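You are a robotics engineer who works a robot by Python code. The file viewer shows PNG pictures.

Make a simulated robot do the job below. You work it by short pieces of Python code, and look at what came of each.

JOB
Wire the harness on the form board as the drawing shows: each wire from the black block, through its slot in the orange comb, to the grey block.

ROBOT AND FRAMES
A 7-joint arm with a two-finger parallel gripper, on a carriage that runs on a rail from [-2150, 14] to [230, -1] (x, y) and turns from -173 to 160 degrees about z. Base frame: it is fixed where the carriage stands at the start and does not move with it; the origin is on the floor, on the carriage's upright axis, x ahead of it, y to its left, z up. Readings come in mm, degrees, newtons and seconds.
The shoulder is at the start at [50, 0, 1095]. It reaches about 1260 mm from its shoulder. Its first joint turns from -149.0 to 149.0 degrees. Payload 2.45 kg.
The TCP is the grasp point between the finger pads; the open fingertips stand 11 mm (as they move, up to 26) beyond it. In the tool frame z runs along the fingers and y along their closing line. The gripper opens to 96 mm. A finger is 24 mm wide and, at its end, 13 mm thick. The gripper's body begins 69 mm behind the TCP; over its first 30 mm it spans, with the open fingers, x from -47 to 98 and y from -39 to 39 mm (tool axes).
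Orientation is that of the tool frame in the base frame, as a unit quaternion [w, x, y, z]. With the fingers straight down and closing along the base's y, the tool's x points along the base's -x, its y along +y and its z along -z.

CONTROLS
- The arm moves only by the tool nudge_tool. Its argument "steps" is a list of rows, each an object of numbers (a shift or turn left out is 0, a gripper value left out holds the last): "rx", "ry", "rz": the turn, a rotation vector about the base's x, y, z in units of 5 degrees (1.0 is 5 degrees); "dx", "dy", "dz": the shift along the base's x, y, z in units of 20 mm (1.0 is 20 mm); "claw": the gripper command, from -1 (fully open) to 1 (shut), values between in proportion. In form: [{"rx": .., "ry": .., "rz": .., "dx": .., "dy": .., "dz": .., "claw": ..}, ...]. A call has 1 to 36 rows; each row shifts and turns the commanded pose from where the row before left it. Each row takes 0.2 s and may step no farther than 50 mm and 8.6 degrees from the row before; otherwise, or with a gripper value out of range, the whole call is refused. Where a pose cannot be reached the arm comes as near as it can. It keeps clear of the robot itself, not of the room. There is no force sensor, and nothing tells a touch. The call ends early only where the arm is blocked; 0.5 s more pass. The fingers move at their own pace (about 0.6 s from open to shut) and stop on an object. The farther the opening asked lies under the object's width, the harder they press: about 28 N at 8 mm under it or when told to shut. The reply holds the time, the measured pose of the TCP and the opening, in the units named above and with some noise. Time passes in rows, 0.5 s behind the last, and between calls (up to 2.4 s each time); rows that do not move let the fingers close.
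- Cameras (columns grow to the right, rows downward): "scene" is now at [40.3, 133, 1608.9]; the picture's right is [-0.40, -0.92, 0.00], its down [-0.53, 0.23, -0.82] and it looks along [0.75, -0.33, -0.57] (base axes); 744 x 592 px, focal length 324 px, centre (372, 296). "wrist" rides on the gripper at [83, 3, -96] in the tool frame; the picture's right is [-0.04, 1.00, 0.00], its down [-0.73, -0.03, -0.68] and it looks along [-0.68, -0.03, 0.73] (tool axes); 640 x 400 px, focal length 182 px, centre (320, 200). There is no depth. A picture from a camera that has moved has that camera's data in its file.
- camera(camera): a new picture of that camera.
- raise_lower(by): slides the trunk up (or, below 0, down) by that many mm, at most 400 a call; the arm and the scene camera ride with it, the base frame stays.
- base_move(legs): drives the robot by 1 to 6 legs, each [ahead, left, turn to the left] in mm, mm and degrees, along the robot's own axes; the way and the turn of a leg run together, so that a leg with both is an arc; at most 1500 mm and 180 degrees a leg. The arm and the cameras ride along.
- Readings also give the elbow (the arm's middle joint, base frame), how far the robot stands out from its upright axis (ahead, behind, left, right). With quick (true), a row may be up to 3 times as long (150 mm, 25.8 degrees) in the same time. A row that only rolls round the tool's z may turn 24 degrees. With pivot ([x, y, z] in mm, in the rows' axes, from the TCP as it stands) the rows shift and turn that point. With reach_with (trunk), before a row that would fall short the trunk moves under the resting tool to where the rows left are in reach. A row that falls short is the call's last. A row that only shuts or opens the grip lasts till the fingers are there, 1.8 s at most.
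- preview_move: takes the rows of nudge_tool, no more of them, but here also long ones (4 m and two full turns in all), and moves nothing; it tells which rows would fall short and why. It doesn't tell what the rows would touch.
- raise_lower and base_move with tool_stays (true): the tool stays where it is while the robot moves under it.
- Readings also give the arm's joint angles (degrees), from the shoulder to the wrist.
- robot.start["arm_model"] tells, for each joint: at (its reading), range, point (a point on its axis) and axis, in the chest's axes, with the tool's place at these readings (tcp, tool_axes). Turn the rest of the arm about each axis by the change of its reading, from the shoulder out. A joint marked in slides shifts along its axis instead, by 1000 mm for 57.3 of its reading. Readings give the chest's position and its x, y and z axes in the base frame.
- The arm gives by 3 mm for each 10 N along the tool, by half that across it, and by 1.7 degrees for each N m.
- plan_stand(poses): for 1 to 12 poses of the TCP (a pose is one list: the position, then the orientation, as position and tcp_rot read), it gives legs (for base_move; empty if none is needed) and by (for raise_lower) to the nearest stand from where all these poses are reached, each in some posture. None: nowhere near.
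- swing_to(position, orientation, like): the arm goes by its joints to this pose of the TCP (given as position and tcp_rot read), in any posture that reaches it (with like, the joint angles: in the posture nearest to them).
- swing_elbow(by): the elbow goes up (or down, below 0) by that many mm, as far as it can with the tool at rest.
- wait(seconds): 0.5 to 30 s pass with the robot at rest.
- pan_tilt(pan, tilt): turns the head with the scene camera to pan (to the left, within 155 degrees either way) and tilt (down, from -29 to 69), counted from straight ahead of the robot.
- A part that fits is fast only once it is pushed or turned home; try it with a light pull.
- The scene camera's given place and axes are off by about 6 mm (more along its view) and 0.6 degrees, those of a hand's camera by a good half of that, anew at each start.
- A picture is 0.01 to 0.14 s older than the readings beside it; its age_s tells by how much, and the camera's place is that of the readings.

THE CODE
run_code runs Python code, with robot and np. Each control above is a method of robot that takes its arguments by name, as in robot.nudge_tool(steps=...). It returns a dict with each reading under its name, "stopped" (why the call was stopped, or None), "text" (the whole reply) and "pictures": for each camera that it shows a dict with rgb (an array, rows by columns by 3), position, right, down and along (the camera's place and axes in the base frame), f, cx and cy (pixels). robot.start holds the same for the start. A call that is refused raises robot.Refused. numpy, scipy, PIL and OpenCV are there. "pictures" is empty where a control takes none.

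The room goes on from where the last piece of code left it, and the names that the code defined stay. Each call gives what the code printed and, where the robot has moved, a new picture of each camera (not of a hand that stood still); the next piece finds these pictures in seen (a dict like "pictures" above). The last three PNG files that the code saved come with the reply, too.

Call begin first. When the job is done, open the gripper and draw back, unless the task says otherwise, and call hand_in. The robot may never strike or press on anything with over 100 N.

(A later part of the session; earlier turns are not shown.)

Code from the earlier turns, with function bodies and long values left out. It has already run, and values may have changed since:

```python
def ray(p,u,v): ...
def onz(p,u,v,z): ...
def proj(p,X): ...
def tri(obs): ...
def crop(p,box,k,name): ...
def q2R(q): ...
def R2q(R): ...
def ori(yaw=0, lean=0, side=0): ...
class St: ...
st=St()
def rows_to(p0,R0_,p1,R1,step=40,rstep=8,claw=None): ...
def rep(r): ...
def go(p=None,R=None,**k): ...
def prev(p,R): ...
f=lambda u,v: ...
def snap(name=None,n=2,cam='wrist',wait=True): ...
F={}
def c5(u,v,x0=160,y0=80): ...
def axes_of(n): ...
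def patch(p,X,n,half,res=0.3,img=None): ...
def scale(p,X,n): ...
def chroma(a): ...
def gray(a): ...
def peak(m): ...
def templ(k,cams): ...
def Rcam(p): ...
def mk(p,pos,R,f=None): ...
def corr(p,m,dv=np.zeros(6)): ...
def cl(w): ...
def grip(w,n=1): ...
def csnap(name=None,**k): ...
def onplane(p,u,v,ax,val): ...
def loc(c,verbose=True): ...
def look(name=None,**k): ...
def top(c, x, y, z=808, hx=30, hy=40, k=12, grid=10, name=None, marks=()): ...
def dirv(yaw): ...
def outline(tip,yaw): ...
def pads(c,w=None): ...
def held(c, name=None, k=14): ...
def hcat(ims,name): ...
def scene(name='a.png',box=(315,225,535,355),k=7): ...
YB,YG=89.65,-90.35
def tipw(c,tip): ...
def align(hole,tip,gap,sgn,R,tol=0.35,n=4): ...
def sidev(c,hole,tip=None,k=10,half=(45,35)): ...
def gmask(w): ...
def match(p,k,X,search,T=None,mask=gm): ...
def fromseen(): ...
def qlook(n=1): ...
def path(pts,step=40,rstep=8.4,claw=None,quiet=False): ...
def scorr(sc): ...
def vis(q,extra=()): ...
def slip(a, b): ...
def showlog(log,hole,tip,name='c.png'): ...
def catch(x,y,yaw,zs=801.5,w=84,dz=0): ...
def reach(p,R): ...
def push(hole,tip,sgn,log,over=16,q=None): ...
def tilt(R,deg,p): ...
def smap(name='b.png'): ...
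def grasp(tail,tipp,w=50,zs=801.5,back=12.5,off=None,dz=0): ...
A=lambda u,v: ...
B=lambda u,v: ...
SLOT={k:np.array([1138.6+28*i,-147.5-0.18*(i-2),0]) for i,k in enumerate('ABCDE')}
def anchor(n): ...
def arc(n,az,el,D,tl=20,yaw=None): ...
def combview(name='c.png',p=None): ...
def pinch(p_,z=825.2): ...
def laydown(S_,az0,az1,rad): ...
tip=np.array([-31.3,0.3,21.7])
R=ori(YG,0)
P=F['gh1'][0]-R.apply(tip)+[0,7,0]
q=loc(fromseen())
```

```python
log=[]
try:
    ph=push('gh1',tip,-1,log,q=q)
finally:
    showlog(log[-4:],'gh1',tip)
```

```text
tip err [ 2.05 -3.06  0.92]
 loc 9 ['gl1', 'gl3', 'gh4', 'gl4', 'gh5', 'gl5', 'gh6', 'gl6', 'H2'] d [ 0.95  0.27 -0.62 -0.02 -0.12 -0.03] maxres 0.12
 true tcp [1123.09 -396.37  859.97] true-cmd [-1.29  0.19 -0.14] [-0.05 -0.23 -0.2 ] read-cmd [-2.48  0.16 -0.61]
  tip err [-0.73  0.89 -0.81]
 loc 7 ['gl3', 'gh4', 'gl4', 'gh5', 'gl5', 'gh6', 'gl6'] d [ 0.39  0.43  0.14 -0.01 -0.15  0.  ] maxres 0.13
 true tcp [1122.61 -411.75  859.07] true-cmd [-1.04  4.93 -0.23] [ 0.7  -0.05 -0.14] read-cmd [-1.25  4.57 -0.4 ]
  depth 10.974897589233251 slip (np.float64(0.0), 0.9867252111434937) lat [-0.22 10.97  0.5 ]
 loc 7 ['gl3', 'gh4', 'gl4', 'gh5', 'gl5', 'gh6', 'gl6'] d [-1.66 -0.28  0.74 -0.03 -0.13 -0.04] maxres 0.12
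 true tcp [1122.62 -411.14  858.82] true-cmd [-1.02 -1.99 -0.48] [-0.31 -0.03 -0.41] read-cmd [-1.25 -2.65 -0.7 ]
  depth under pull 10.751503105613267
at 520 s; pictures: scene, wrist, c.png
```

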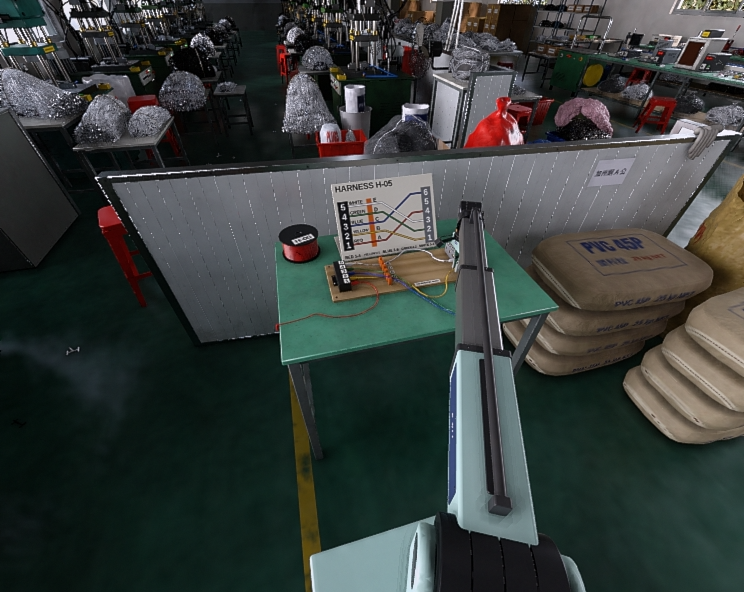

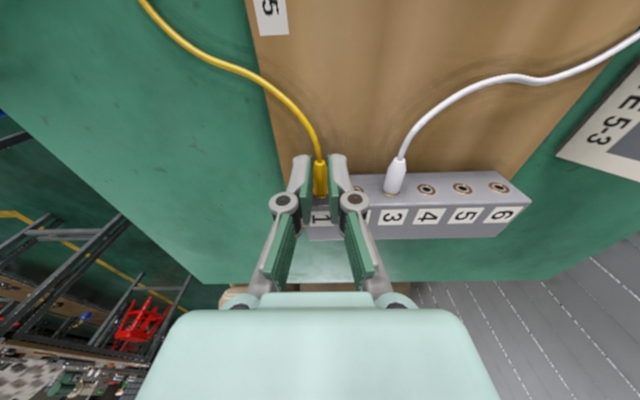

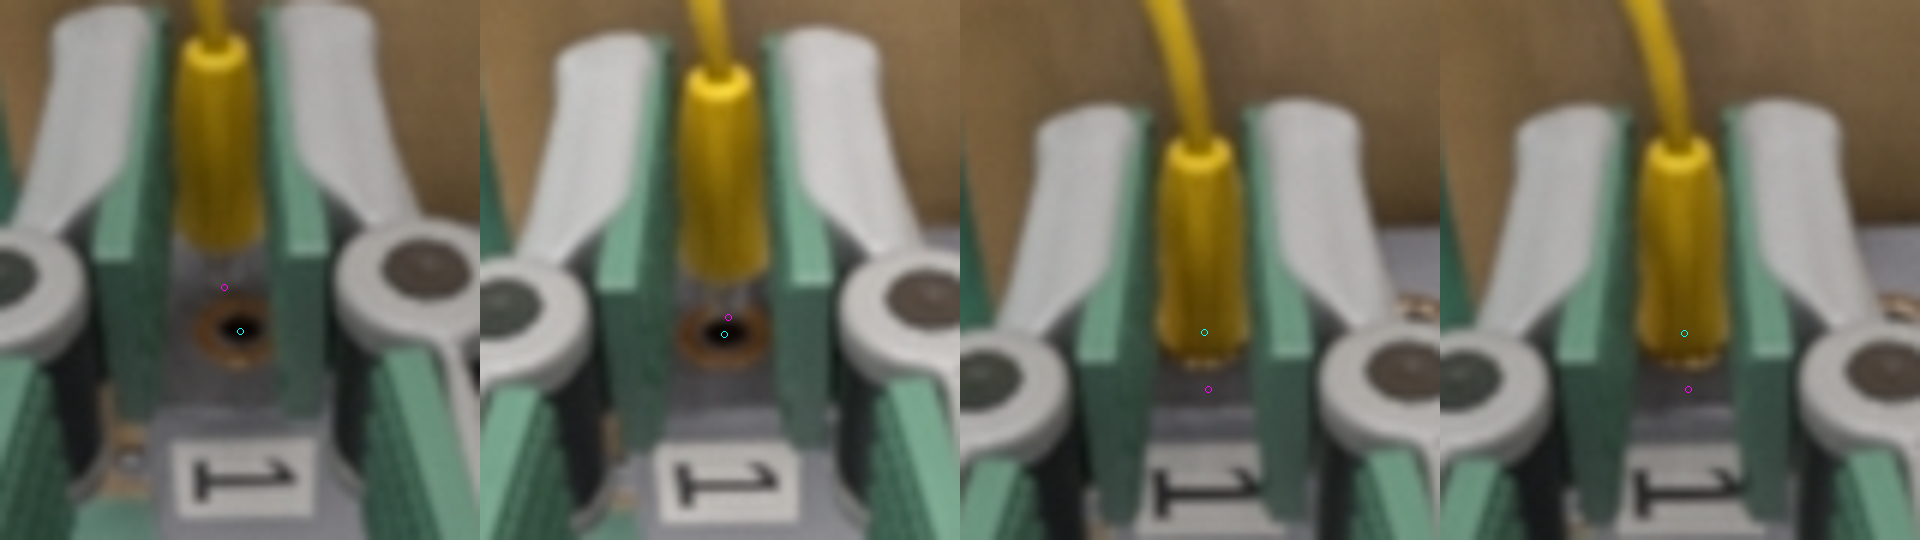

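```python
path([(ph,None,4),('w',18),(ph+[0,0,30],None,15),(ph+[-10,10,60],None,40)])
qy=qlook(); crop(qy,(220,60,460,220),5,'c.png')
path([([1020,-370,915],ori(-120,0),45),([930,-335,885],ori(-155,0),40),('hold',1)])
```

```text
t 525.7 pos [1112.6, -402.3, 919.6] err [-1.05 -0.95  0.3 ] rerr [ 0.32 -0.16 -0.46] grip 18.0 stop None
 loc 5 ['gl3', 'gl4', 'gl5', 'gl6', 'H2'] d [ 0.42 -0.04  0.46 -0.04 -0.13  0.04] maxres 0.10
 true tcp [1112.51 -400.92  919.88] true-cmd [-1.14  0.42  0.58] [ 0.21 -0.12 -0.44] read-cmd [-1.05 -0.95  0.3 ]
t 529.7 pos [927.8, -335.1, 885.0] err [-2.2 -0.1  0. ] rerr [ 0.07 -0.34 -0.29] grip 18.0 stop None
at 530 s; pictures: scene, wrist, c.png
```

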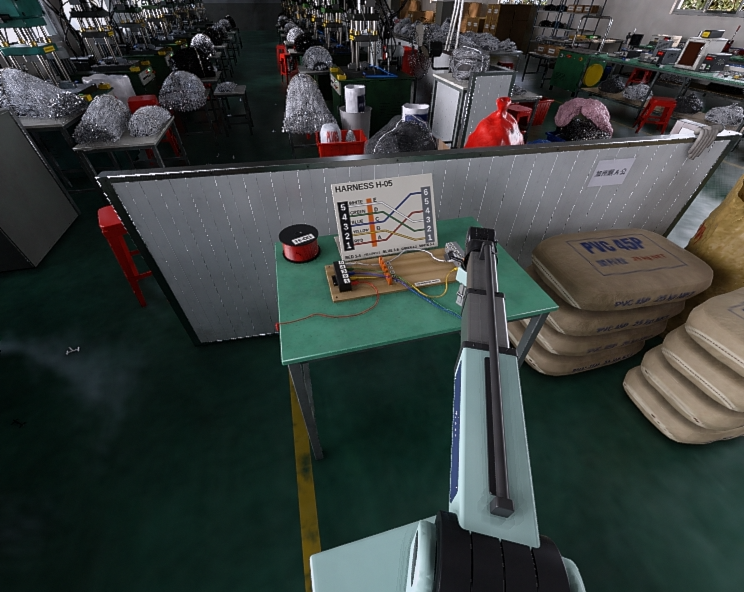

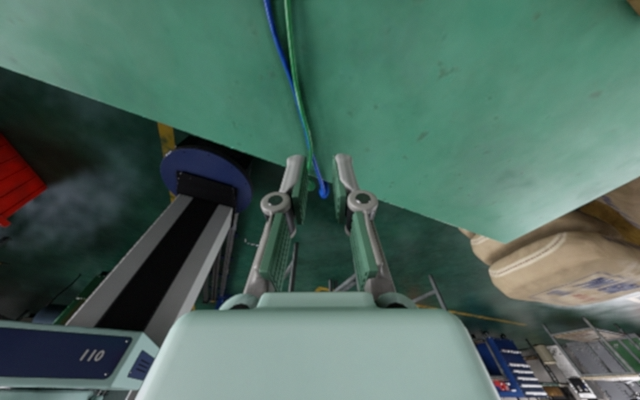

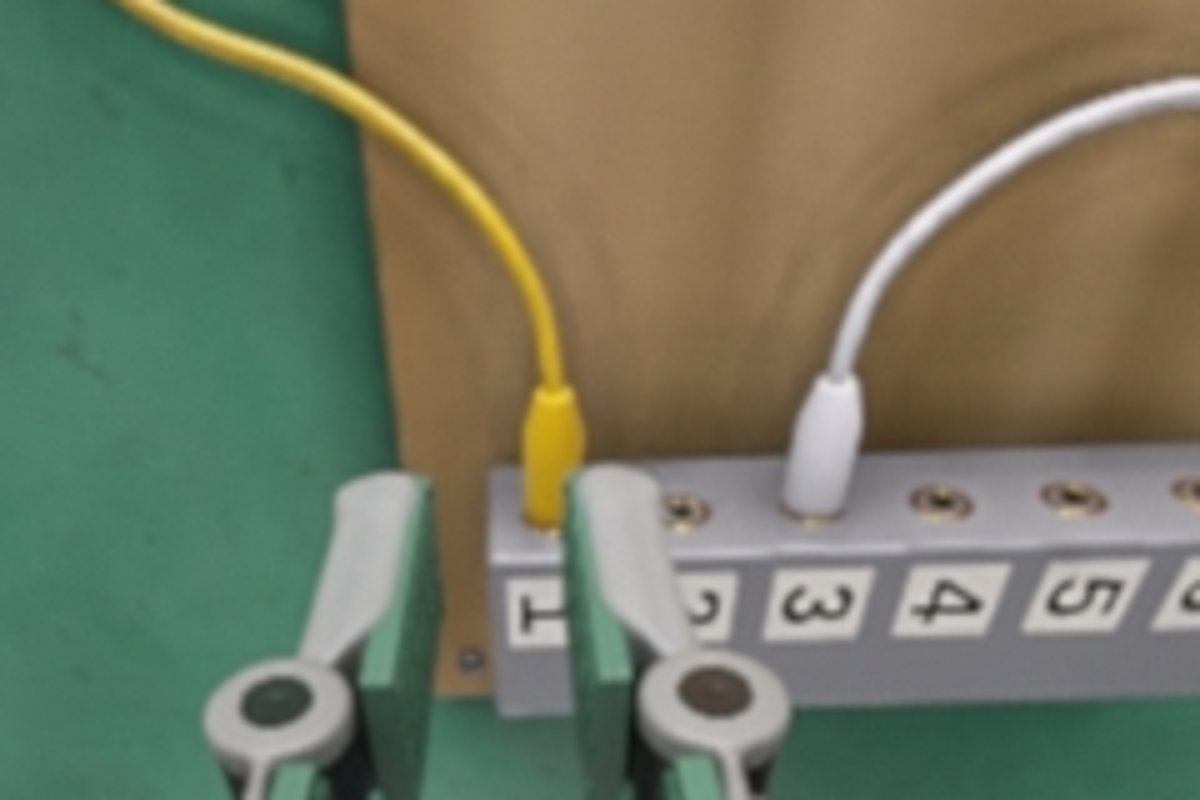

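```python
q=loc(fromseen())
top(q,930,-320,804,hx=100,hy=70,k=6,name='a.png',marks=pads(q))
crop(q,(240,0,400,220),6,'c.png')
```

```text
loc: no features
 true tcp [ 927.68 -334.27  884.76] true-cmd [-2.32  0.73 -0.24] [ 0.1  -0.16 -0.27] read-cmd [-2.2 -0.1  0. ]
top: x=1030-v/6, y=-250-u/6
at 530 s; pictures: a.png, c.png
```

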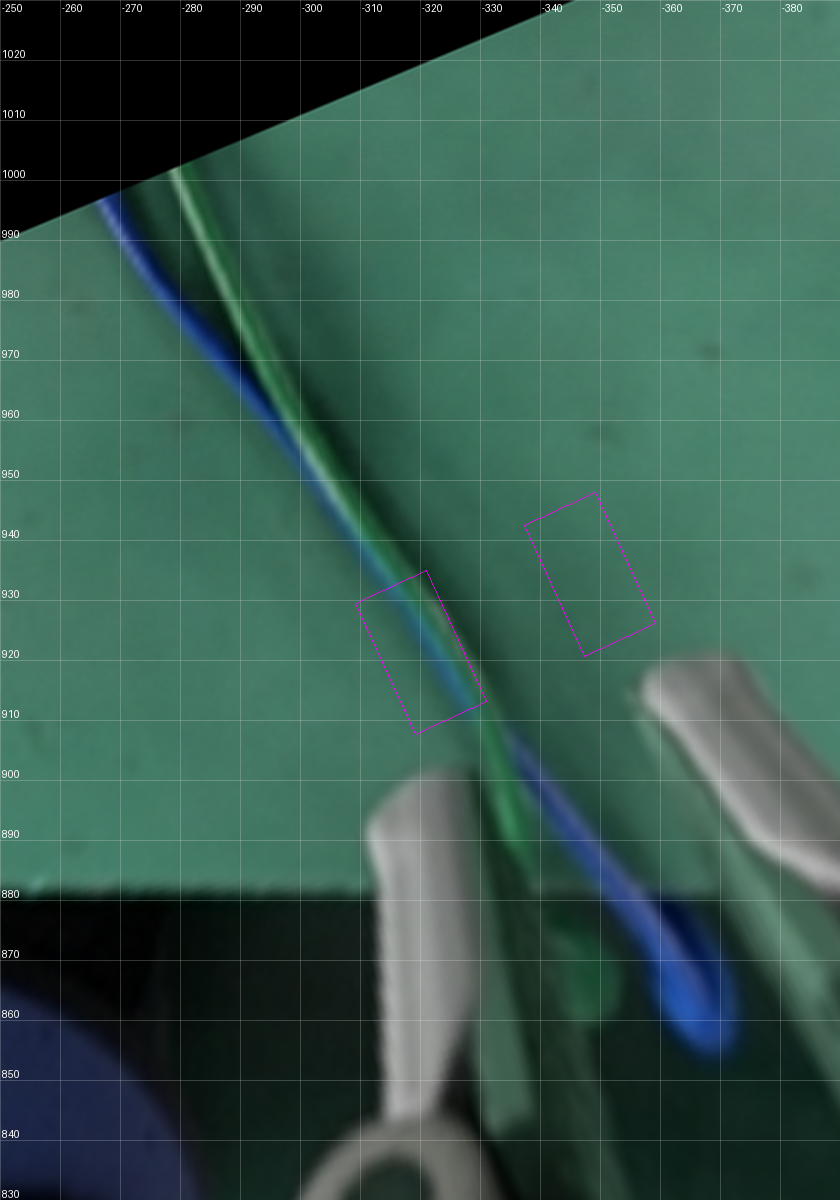

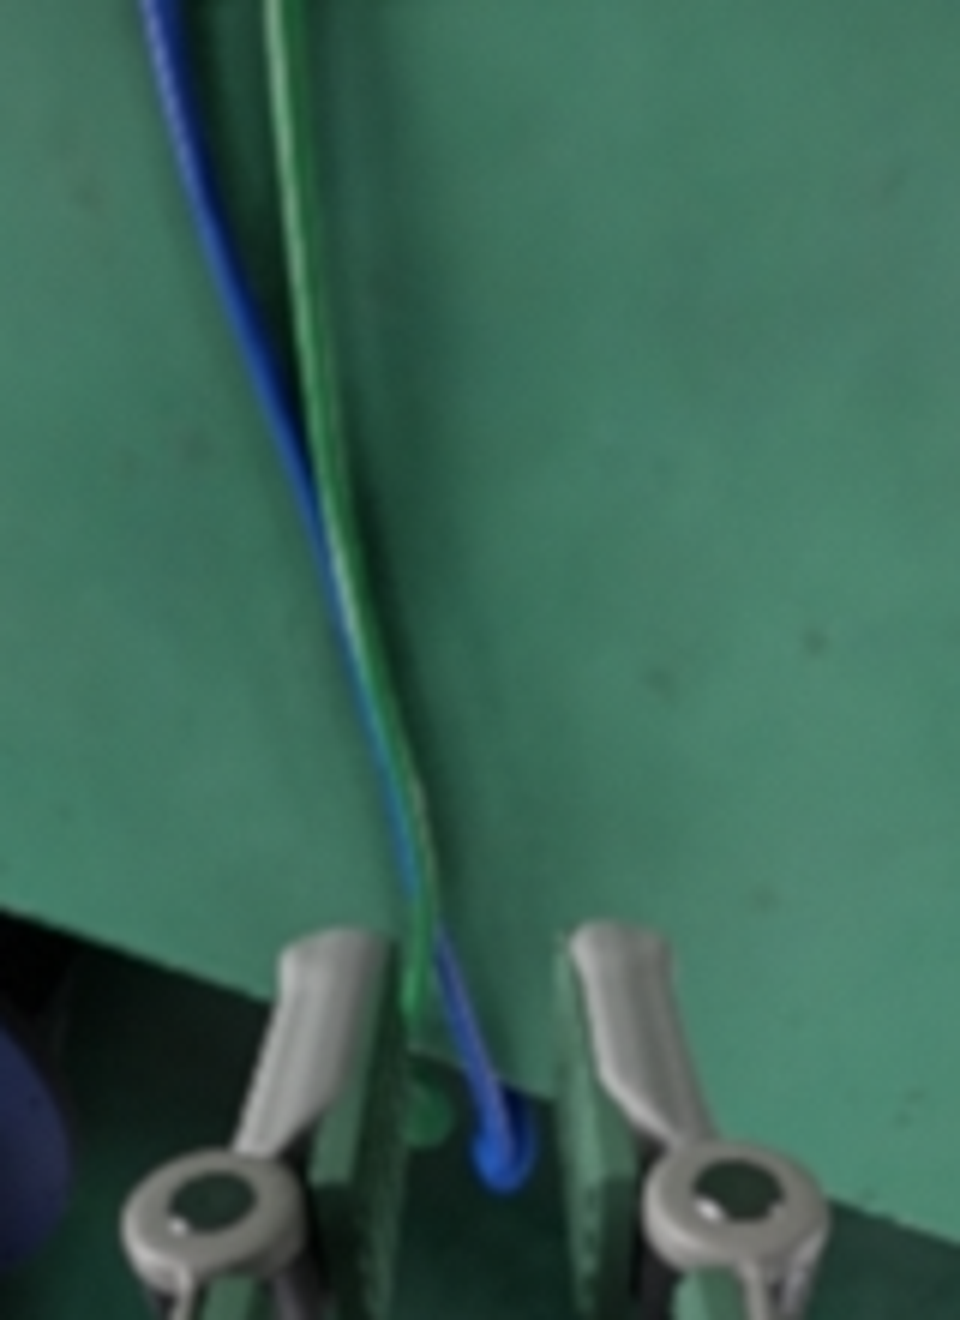

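```python
p0=st.p.copy(); lat=dirv(-155+90)
path([(p0+lat*55-dirv(-155)*15,None,40),('hold',1)]); qa=qlook()
path([(p0-lat*65-dirv(-155)*15,None,45),('hold',1)]); qb=qlook()
print(qa['position'],qb['position'])
hcat([top(qa,940,-320,803.5,hx=90,hy=60,k=7),top(qb,940,-320,803.5,hx=90,hy=60,k=7)],'a.png')
```

```text
t 534.2 pos [965.9, -379.0, 884.3] err [-0.94 -0.49 -0.7 ] rerr [ 0.16 -0.2  -0.18] grip 18.0 stop None
 loc: no features
 true tcp [ 966.71 -378.51  884.88] true-cmd [-0.13  0.   -0.12] [ 0.06 -0.16 -0.22] read-cmd [-0.94 -0.49 -0.7 ]
t 536.5 pos [914.1, -271.9, 883.5] err [-2.02 -2.15 -1.5 ] rerr [-0.06 -0.25 -0.04] grip 18.0 stop None
 loc: no features
 true tcp [ 914.61 -271.57  883.95] true-cmd [-1.51 -1.82 -1.05] [ 0.05 -0.27 -0.18] read-cmd [-2.02 -2.15 -1.5 ]
[1036.07 -349.99  975.41] [ 983.79 -243.    974.6 ]
top: x=1030-v/7, y=-260-u/7
top: x=1030-v/7, y=-260-u/7
at 537 s; pictures: scene, wrist, a.png
```

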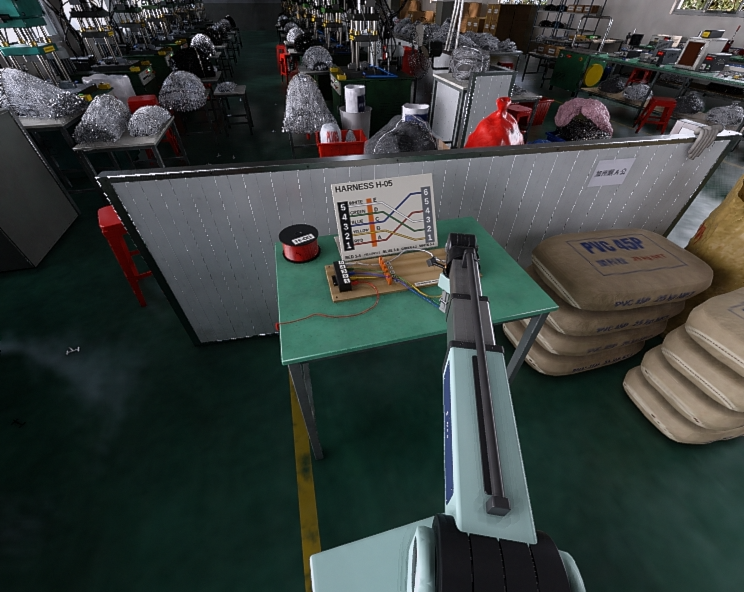

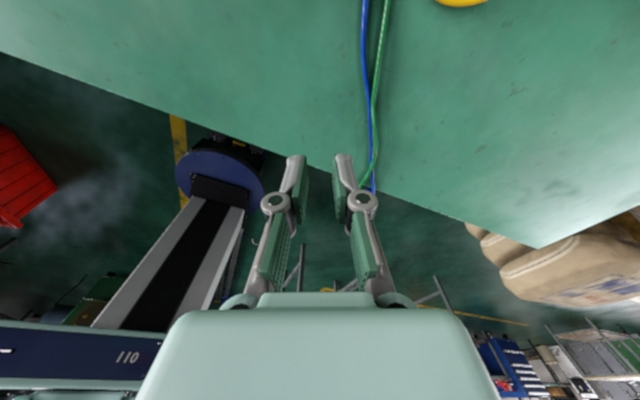

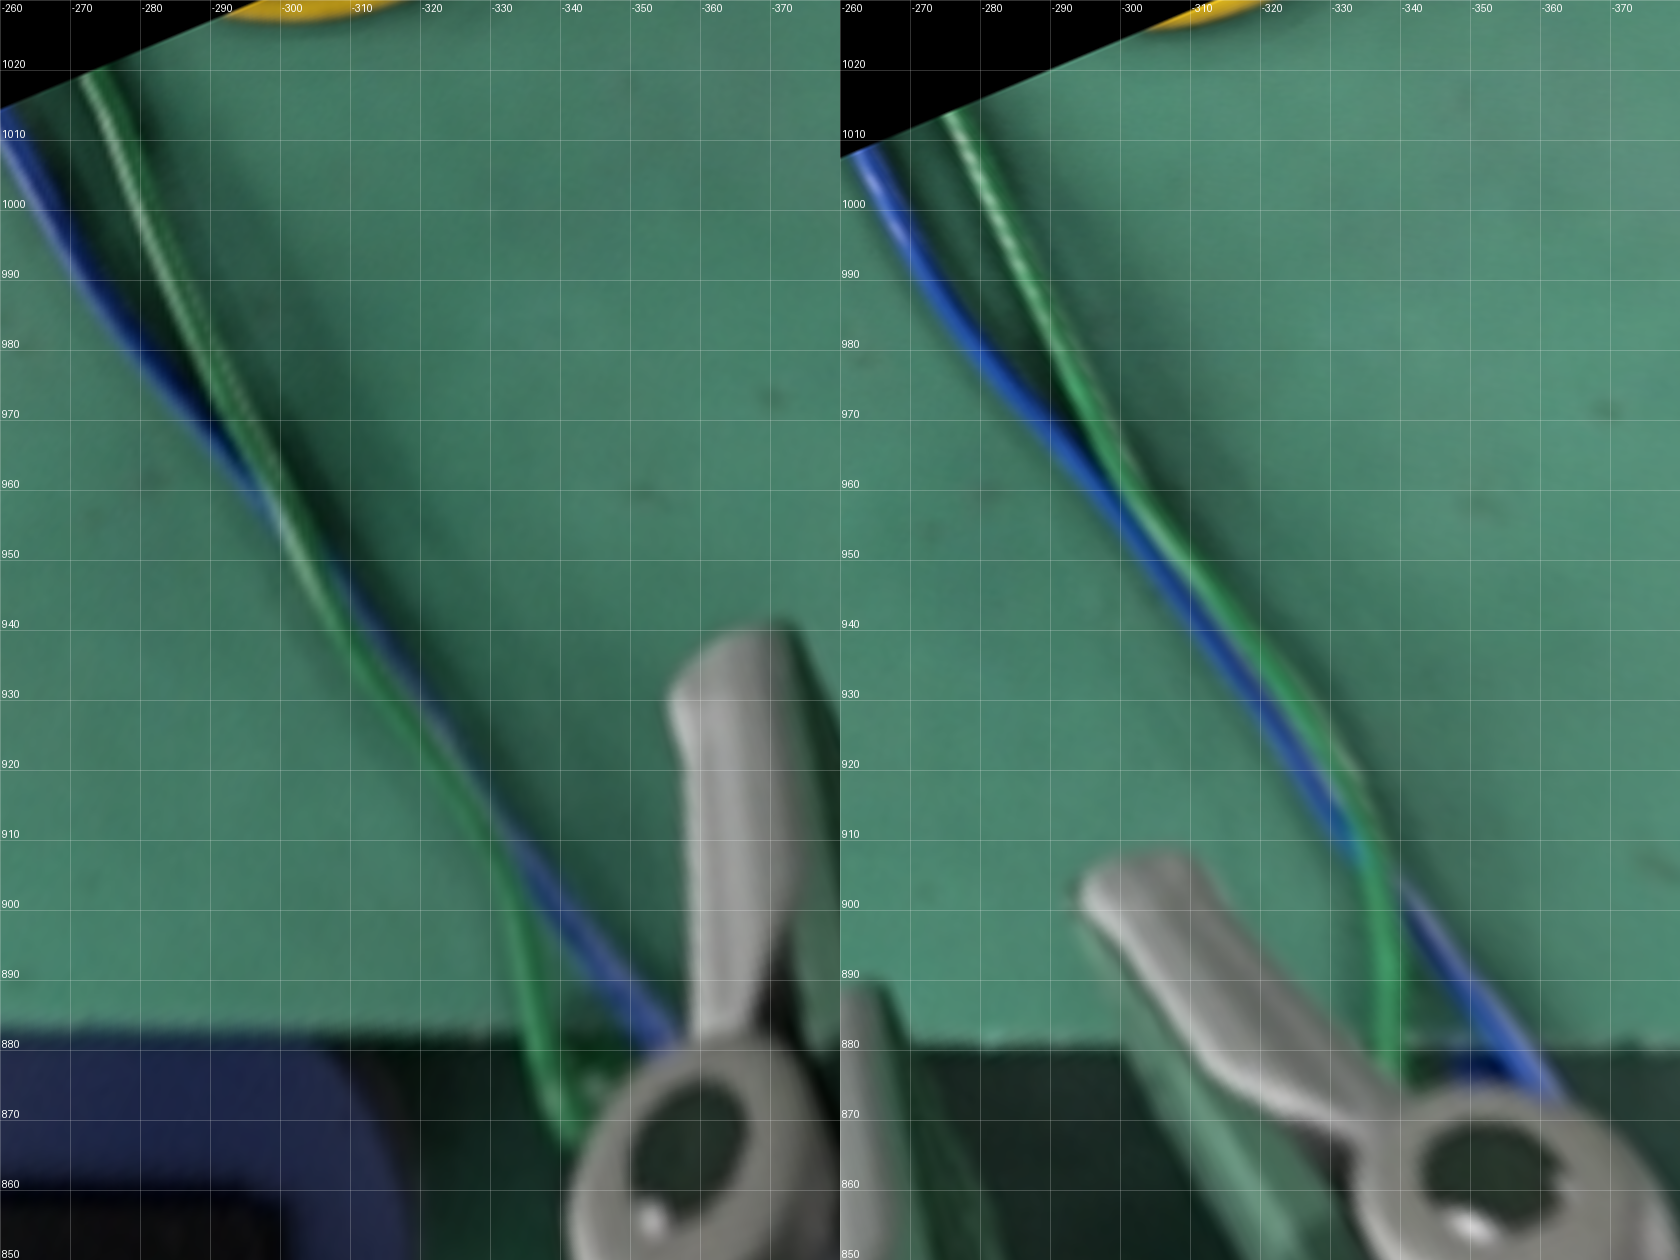

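```python
off=np.array([-1.2,0,-0.3])
pp=np.array([930,-319.7,0])-off
path([('set',24),([pp[0],pp[1],858],ori(-144,0),35),('hold',1)])
q=qlook(); top(q,930,-320,812,hx=50,hy=50,k=9,name='a.png',marks=pads(q))
```

```text
t 538.4 pos [930.5, -321.2, 855.2] err [-0.7 -1.5 -2.8] rerr [ 0.32 -0.26 -0.11] grip 23.7 stop None
 loc: no features
 true tcp [ 931.51 -319.54  856.17] true-cmd [ 0.31  0.16 -1.83] [ 0.32 -0.09 -0.27] read-cmd [-0.7 -1.5 -2.8]
top: x=980-v/9, y=-270-u/9
at 538 s; pictures: scene, wrist, a.png
```

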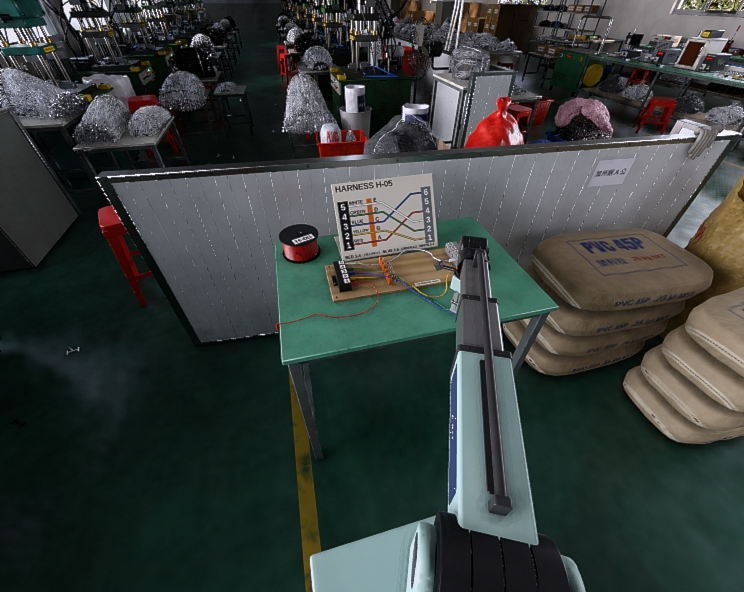

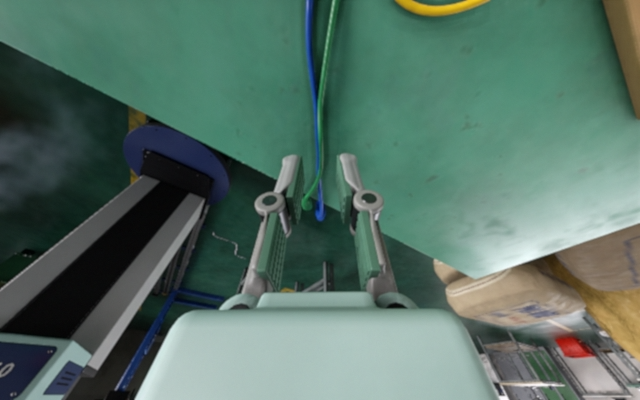

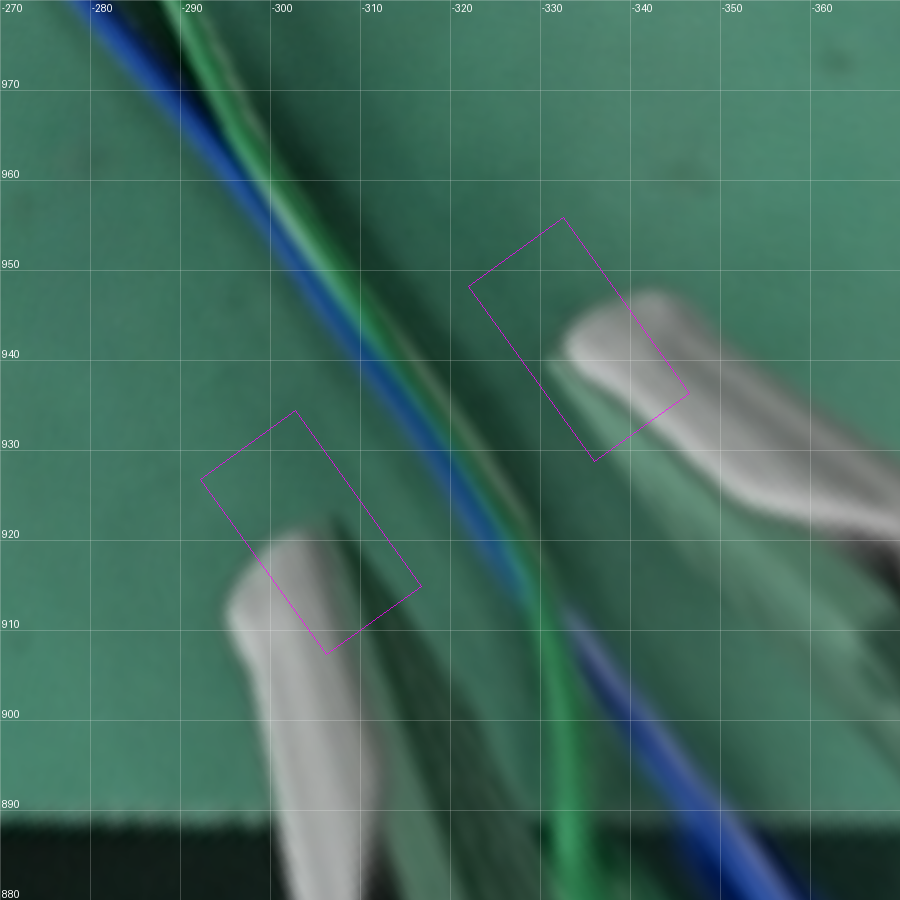

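```python
pinch(st.p[:2]+np.array([0,-0.8]),z=832.8)
path([(st.p+[2,1,8],None,8),('hold',1)])
q=qlook(); crop(q,(240,40,400,240),6,'c.png')
```

```text
STOPPED time_s: 541.6
position: [930.7, -321.5, 845.1]
tcp_rot: [-0.002, 0.952, 0.307, 0.003]
grip_width: 2.3
joint angles: [26.2, 87.4, 7.7, 7.7, 0.3, -87.3, 118.0]
elbow: [839.3, -277.4, 1064.0]
joints allow a turn about the tool's z of: [50.0, -290.0]
trunk travel left (down, up): [-600.0, 110.0]
robot x, y, heading: [224.9, 0.0, -0.0]
stands out: [800.0, 2586.0, 298.0, 372.0]
chest position: [224.8, -2.2, 1096.0]
chest axes: [[1.0, 0.0011, 0.0], [-0.0011, 1.0, 0.0], [0.0, 0.0, 1.0]]
head pan, tilt: [-15.1, 41.9]
stopped in row 9: the arm was blocked; the commanded pose is now the measured one
Traceback (most recent call last):
  File "code117", line 1, in <module>
    pinch(st.p[:2]+np.array([0,-0.8]),z=832.8)
    ~~~~~^^^^^^^^^^^^^^^^^^^^^^^^^^^^^^^^^^^^^
  File "code103", line 4, in pinch
    r=path([(p_+[0,0,8],None,9),(p_,None,4),('hold',1),('w',0),('hold',1),(p_+[0,0,14],None,7)])
  File "code30", line 23, in path
    print('STOPPED',r['text']); st.p=np.array(r['position'],float); st.R=q2R(r['tcp_rot']); raise RuntimeError('stopped')
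                                                                                            ^^^^^^^^^^^^^^^^^^^^^^^^^^^^^
RuntimeError: stopped
at 542 s; pictures: scene, wrist
```

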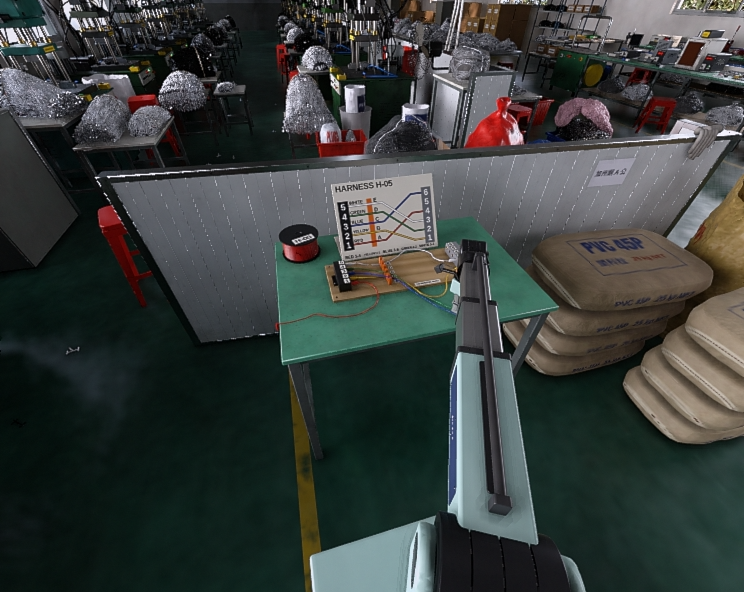

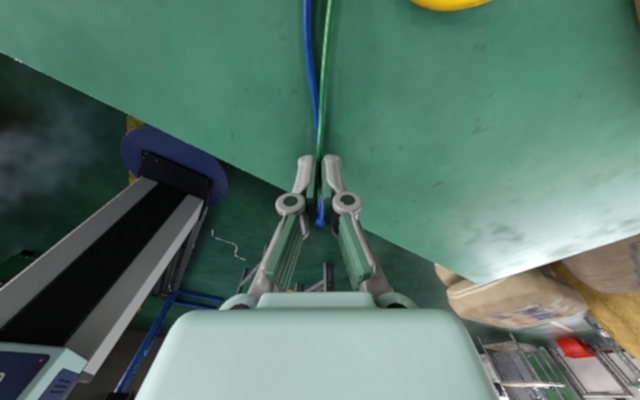

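```python
q=qlook(); crop(q,(260,90,380,250),8,'a.png')
crop(seen['scene'],(370,250,490,340),12,'c.png')
print(st.p, st.claw)
print(robot.start['arm_model'])
```

```text
loc: no features
 true tcp [ 929.01 -320.82  845.27] true-cmd [-1.69  0.68  0.17] [-0.09  0.12  0.01] read-cmd [0. 0. 0.]
[ 930.7 -321.5  845.1] 1.0
{'at': [-33.29, 104.75, 7.79, 8.43, 0.0, -104.75, 33.29], 'range': [[-147.0, 147.0], [38.0, 138.0], [0.0, 17.0], [0.0, 17.0], [-164.0, 164.0], [-115.0, 115.0], [-172.0, 172.0]], 'point': [[50.0, 0.0, -130.0], [50.0, 0.0, 0.0], [434.8, 252.7, 121.2], [569.9, 341.4, 163.7], [569.9, 341.4, 163.7], [650.7, 394.5, 189.2], [650.7, 394.5, 124.2]], 'axis': [[0.0, 0.0, -1.0], [0.5489, -0.8359, 0.0], [0.8083, 0.5309, 0.2545], [0.8083, 0.5309, 0.2545], [0.8083, 0.5309, 0.2545], [0.5489, -0.8359, 0.0001], [0.0, -0.0001, -1.0]], 'slides': [False, False, True, True, False, False, False], 'tcp': [650.7, 394.5, -27.4], 'tool_axes': [[-1.0, 0.0, 0.0], [0.0, 1.0, -0.0001], [0.0, -0.0001, -1.0]]}
at 545 s; pictures: a.png, c.png
```

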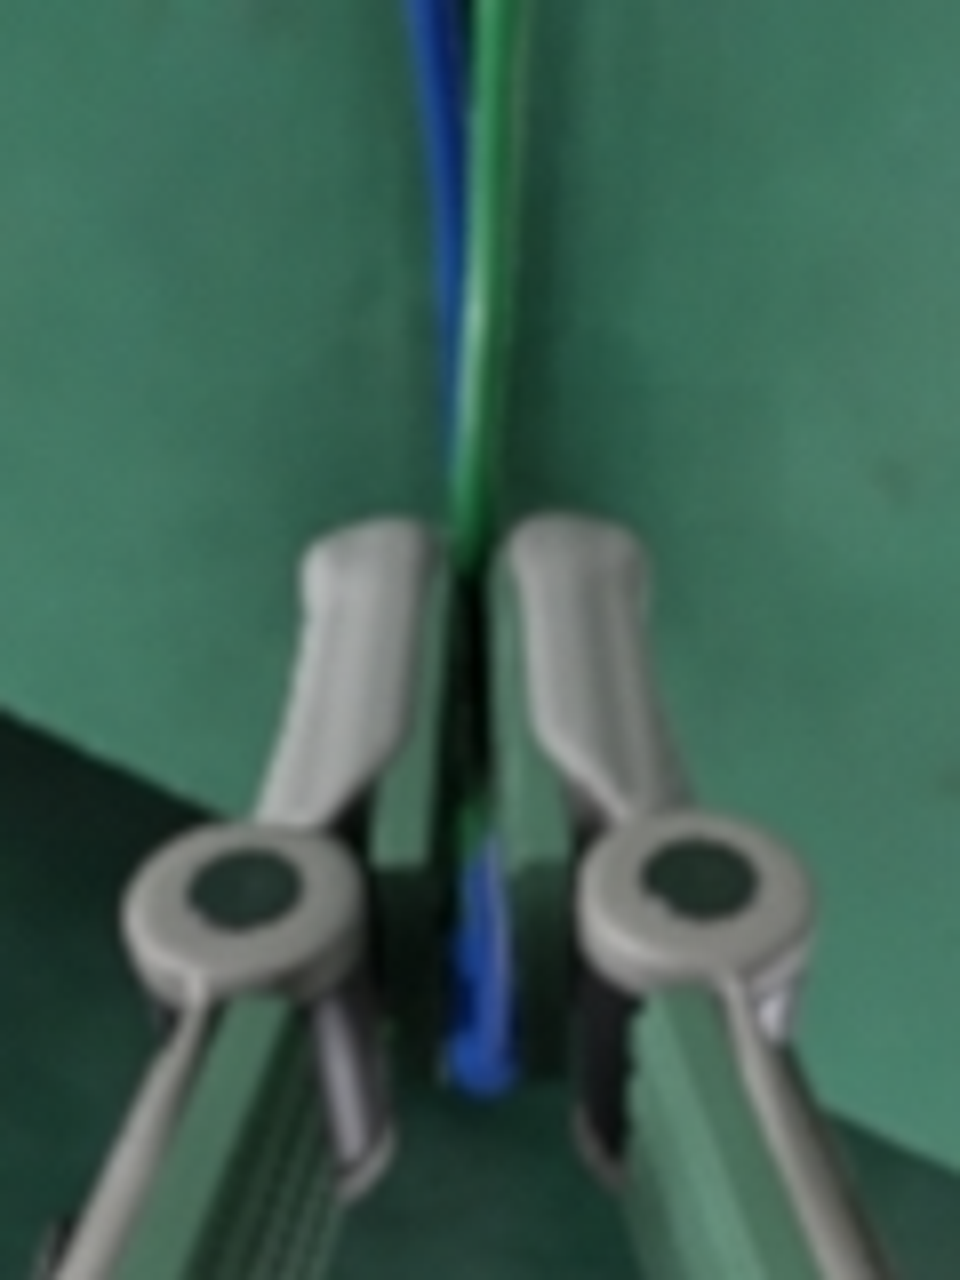

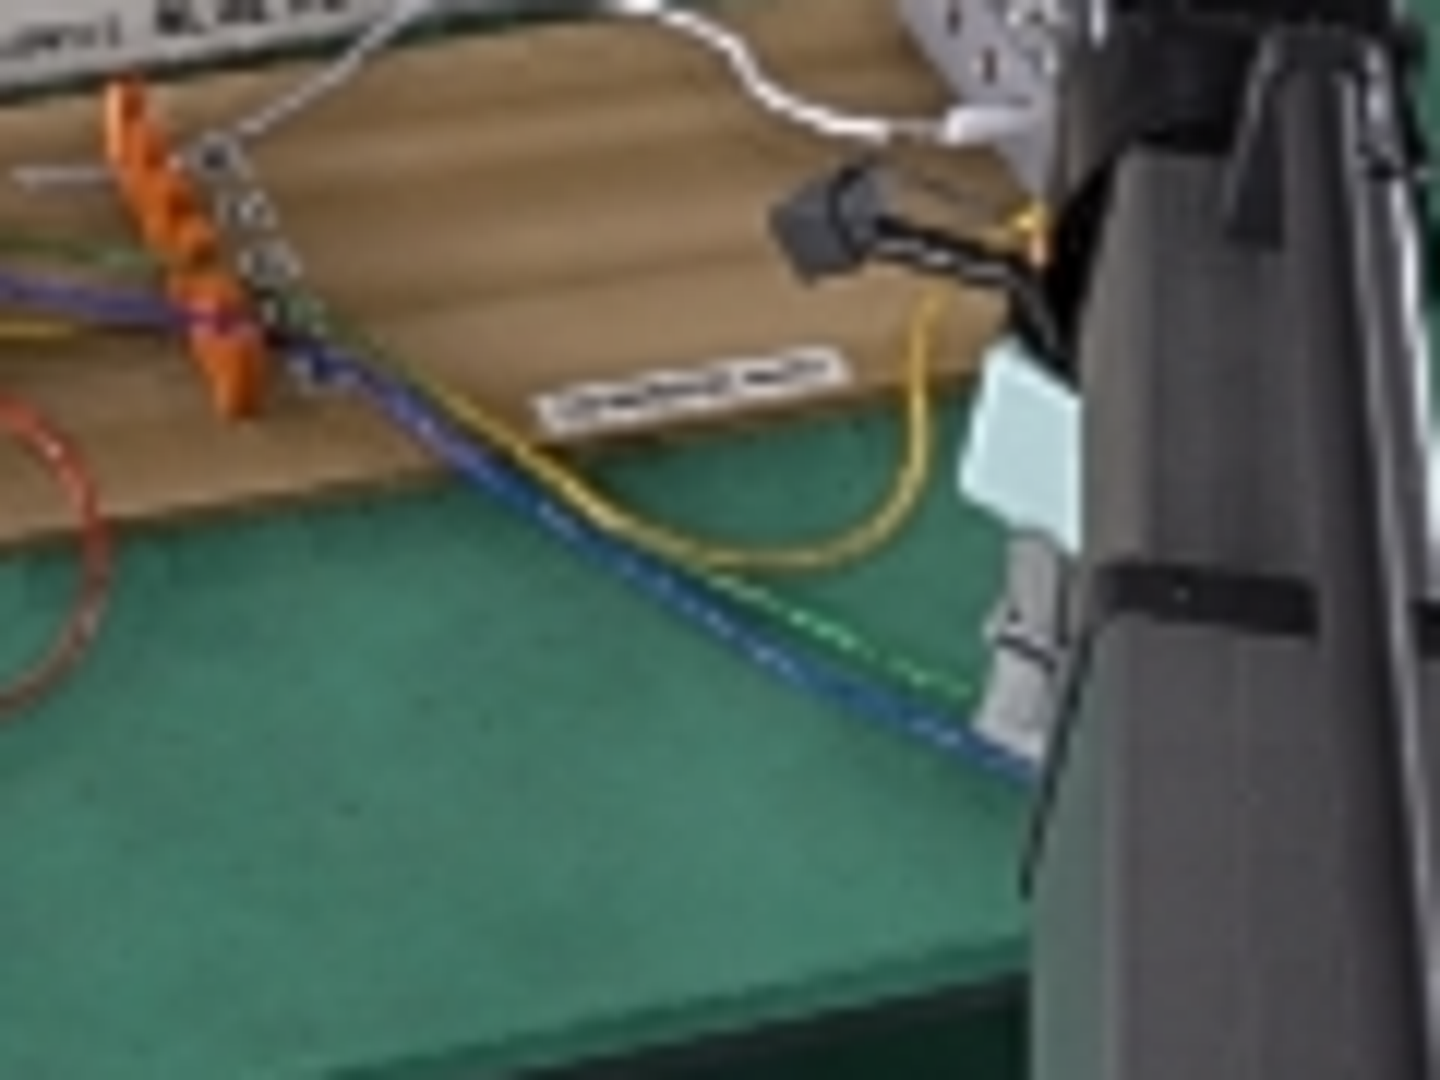

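```python
path([(st.p+[5,3.5,8],None,5),(st.p+[9,6,30],None,10),('hold',1)])
q=qlook()
```

```text
t 549.5 pos [939.7, -314.8, 875.4] err [0.  0.7 0.3] rerr [0. 0. 0.] grip 2.3 stop None
 loc: no features
 true tcp [ 940.44 -314.99  875.05] true-cmd [ 0.74  0.51 -0.05] [-0.15  0.14 -0.02] read-cmd [0.  0.7 0.3]
at 551 s; pictures: scene, wrist
```

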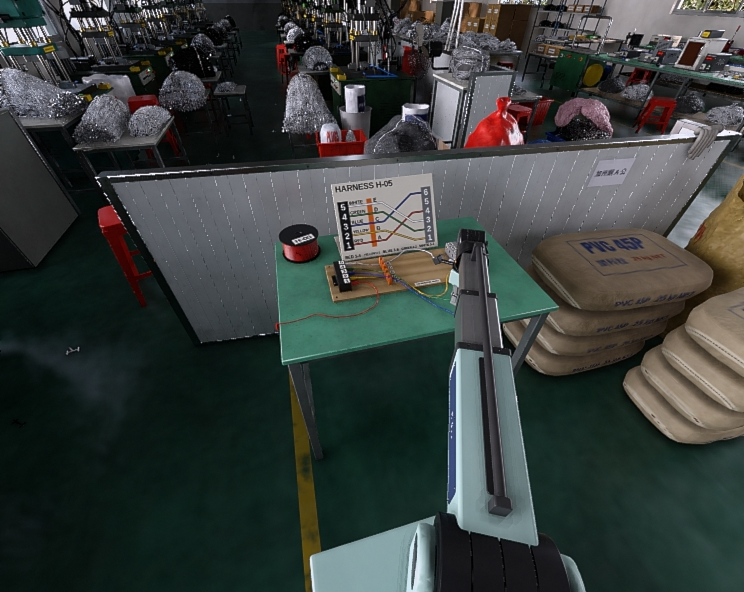

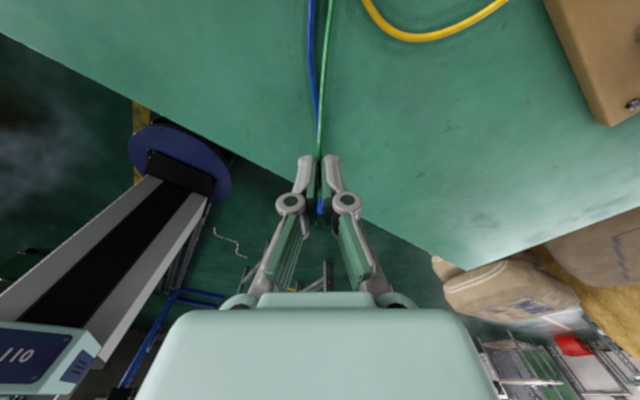

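```python
crop(seen['scene'],(370,250,490,340),12,'c.png'); crop(q,(220,0,460,260),5,'a.png')
```

```text
at 551 s; pictures: c.png, a.png
```

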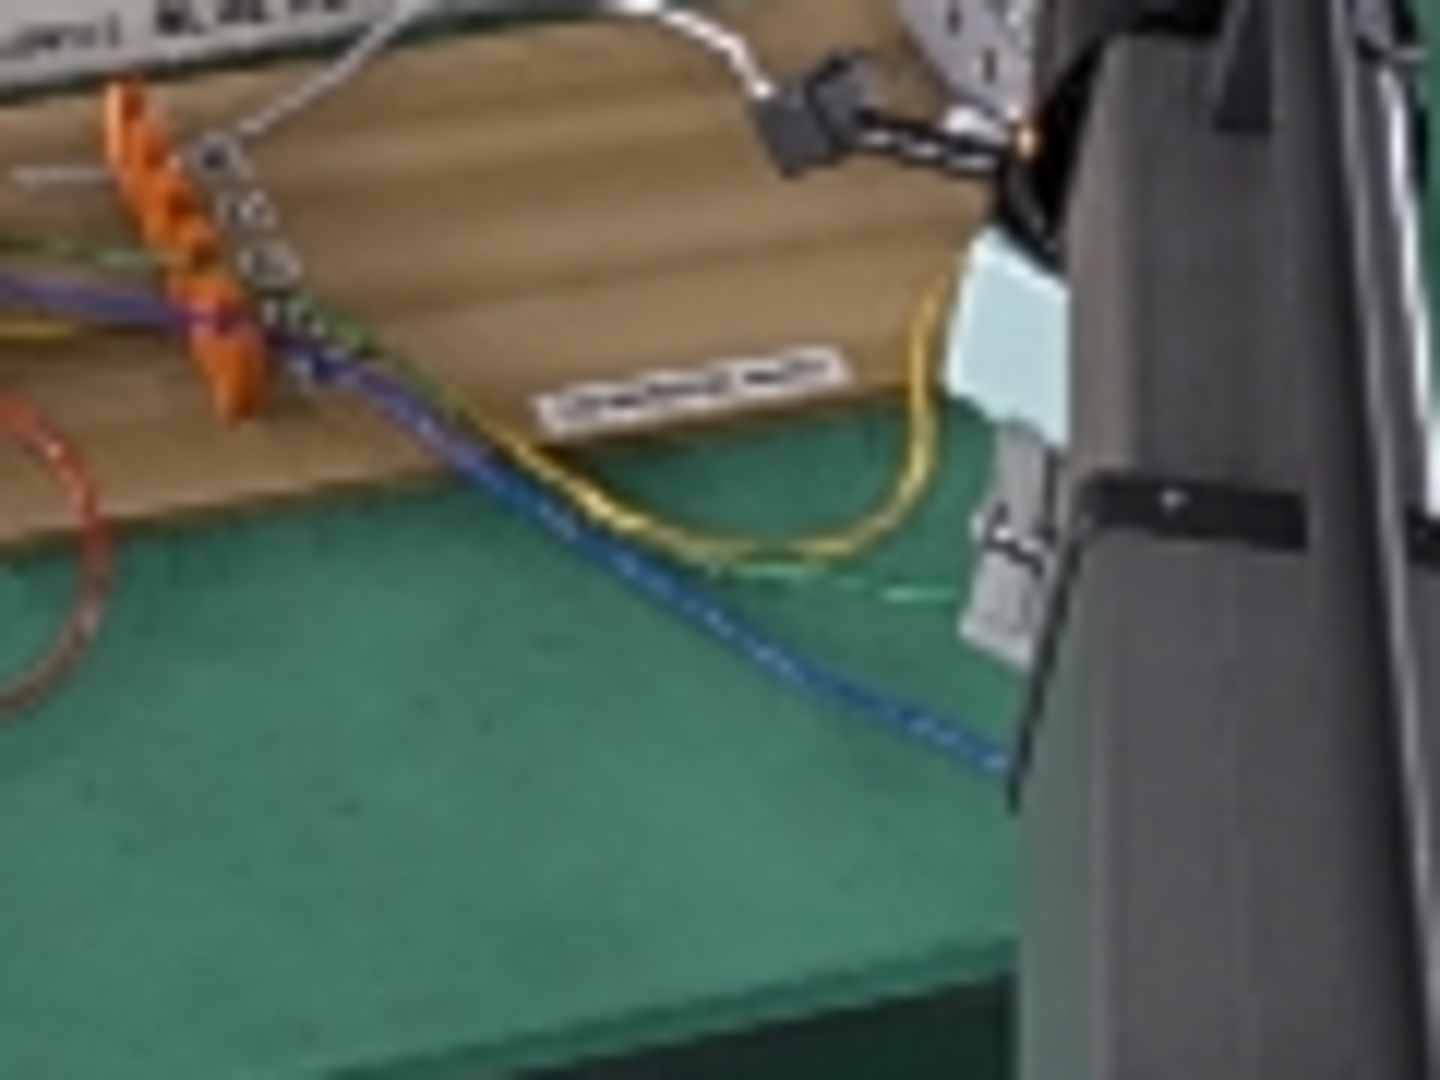

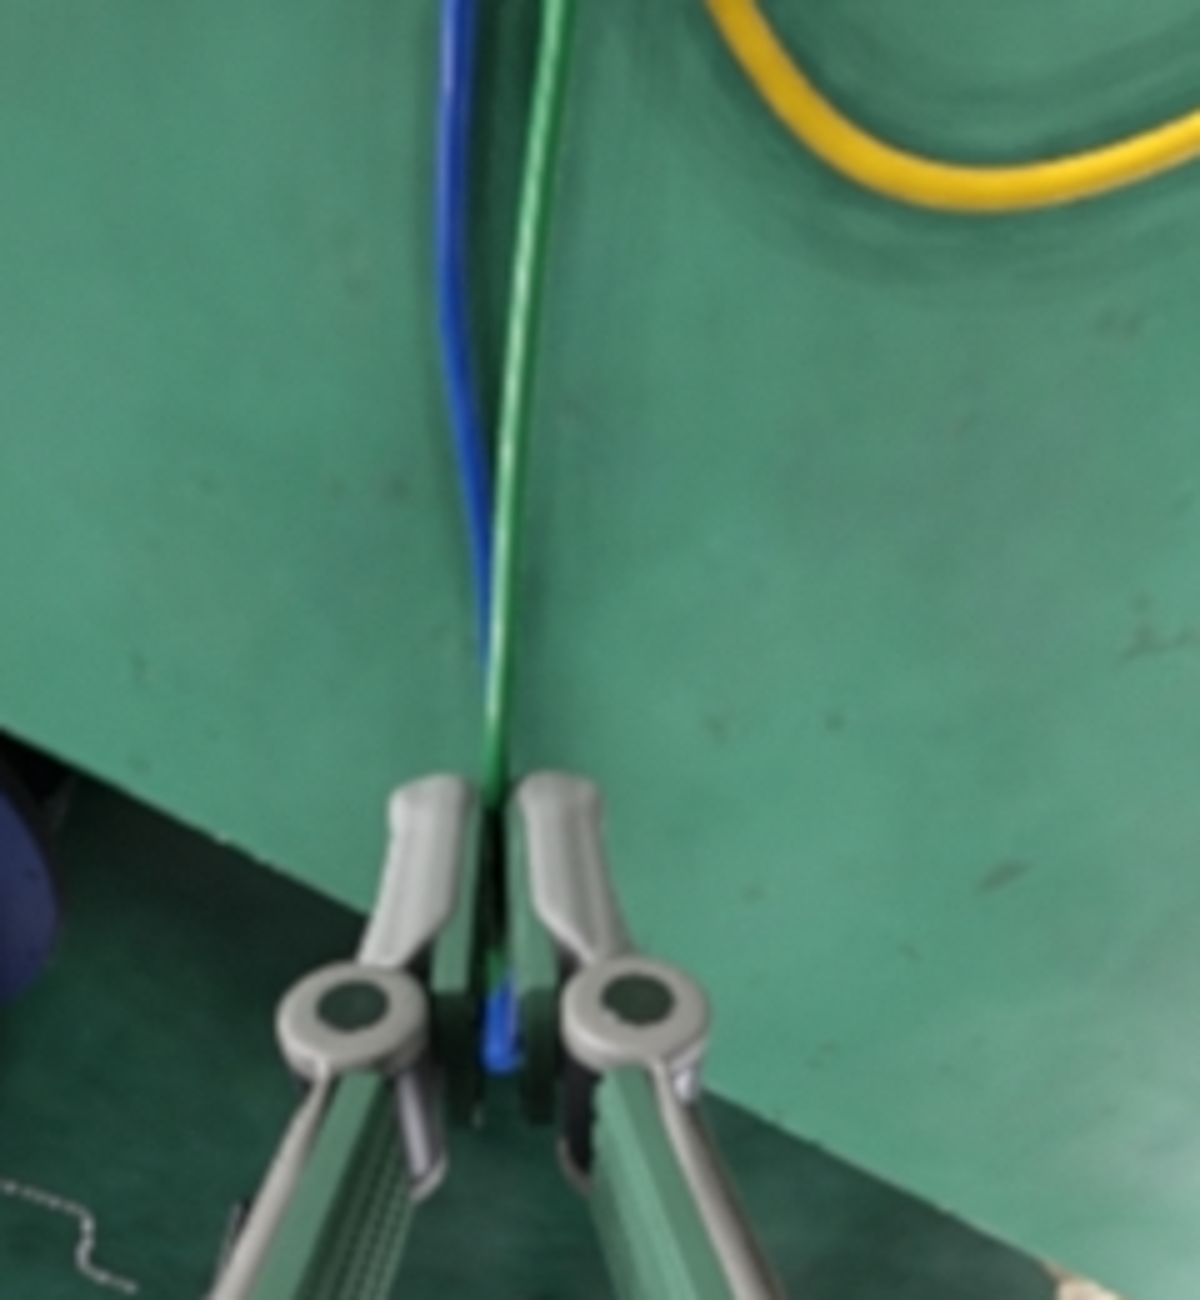

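```python
S_=np.array([SLOT['B'][0] if np.ndim(SLOT['B']) else SLOT['B'],-147.5,0]); print(S_)
path([(S_+dirv(-144)*282+[0,0,900],None,14),(S_+dirv(-143)*280+[0,0,928],None,16),(S_+dirv(-133)*283+[0,0,930],ori(-133,0),20),(S_+dirv(-121)*287+[0,0,925],ori(-121,0),20),('hold',2)])
q=qlook()
```

```text
[1166.6 -147.5    0. ]
t 556.2 pos [1016.6, -392.1, 923.1] err [-2.18  1.41 -1.9 ] rerr [-0.11  0.2  -0.18] grip 2.3 stop None
 loc 4 ['gl1', 'gl2', 'gl3', 'gl4'] d [-0.89 -0.06  0.85 -0.03  0.   -0.  ] maxres 0.10
 true tcp [1017.04 -391.66  924.2 ] true-cmd [-1.74  1.85 -0.8 ] [-0.06  0.18 -0.17] read-cmd [-2.18  1.41 -1.9 ]
at 557 s; pictures: scene, wrist
```

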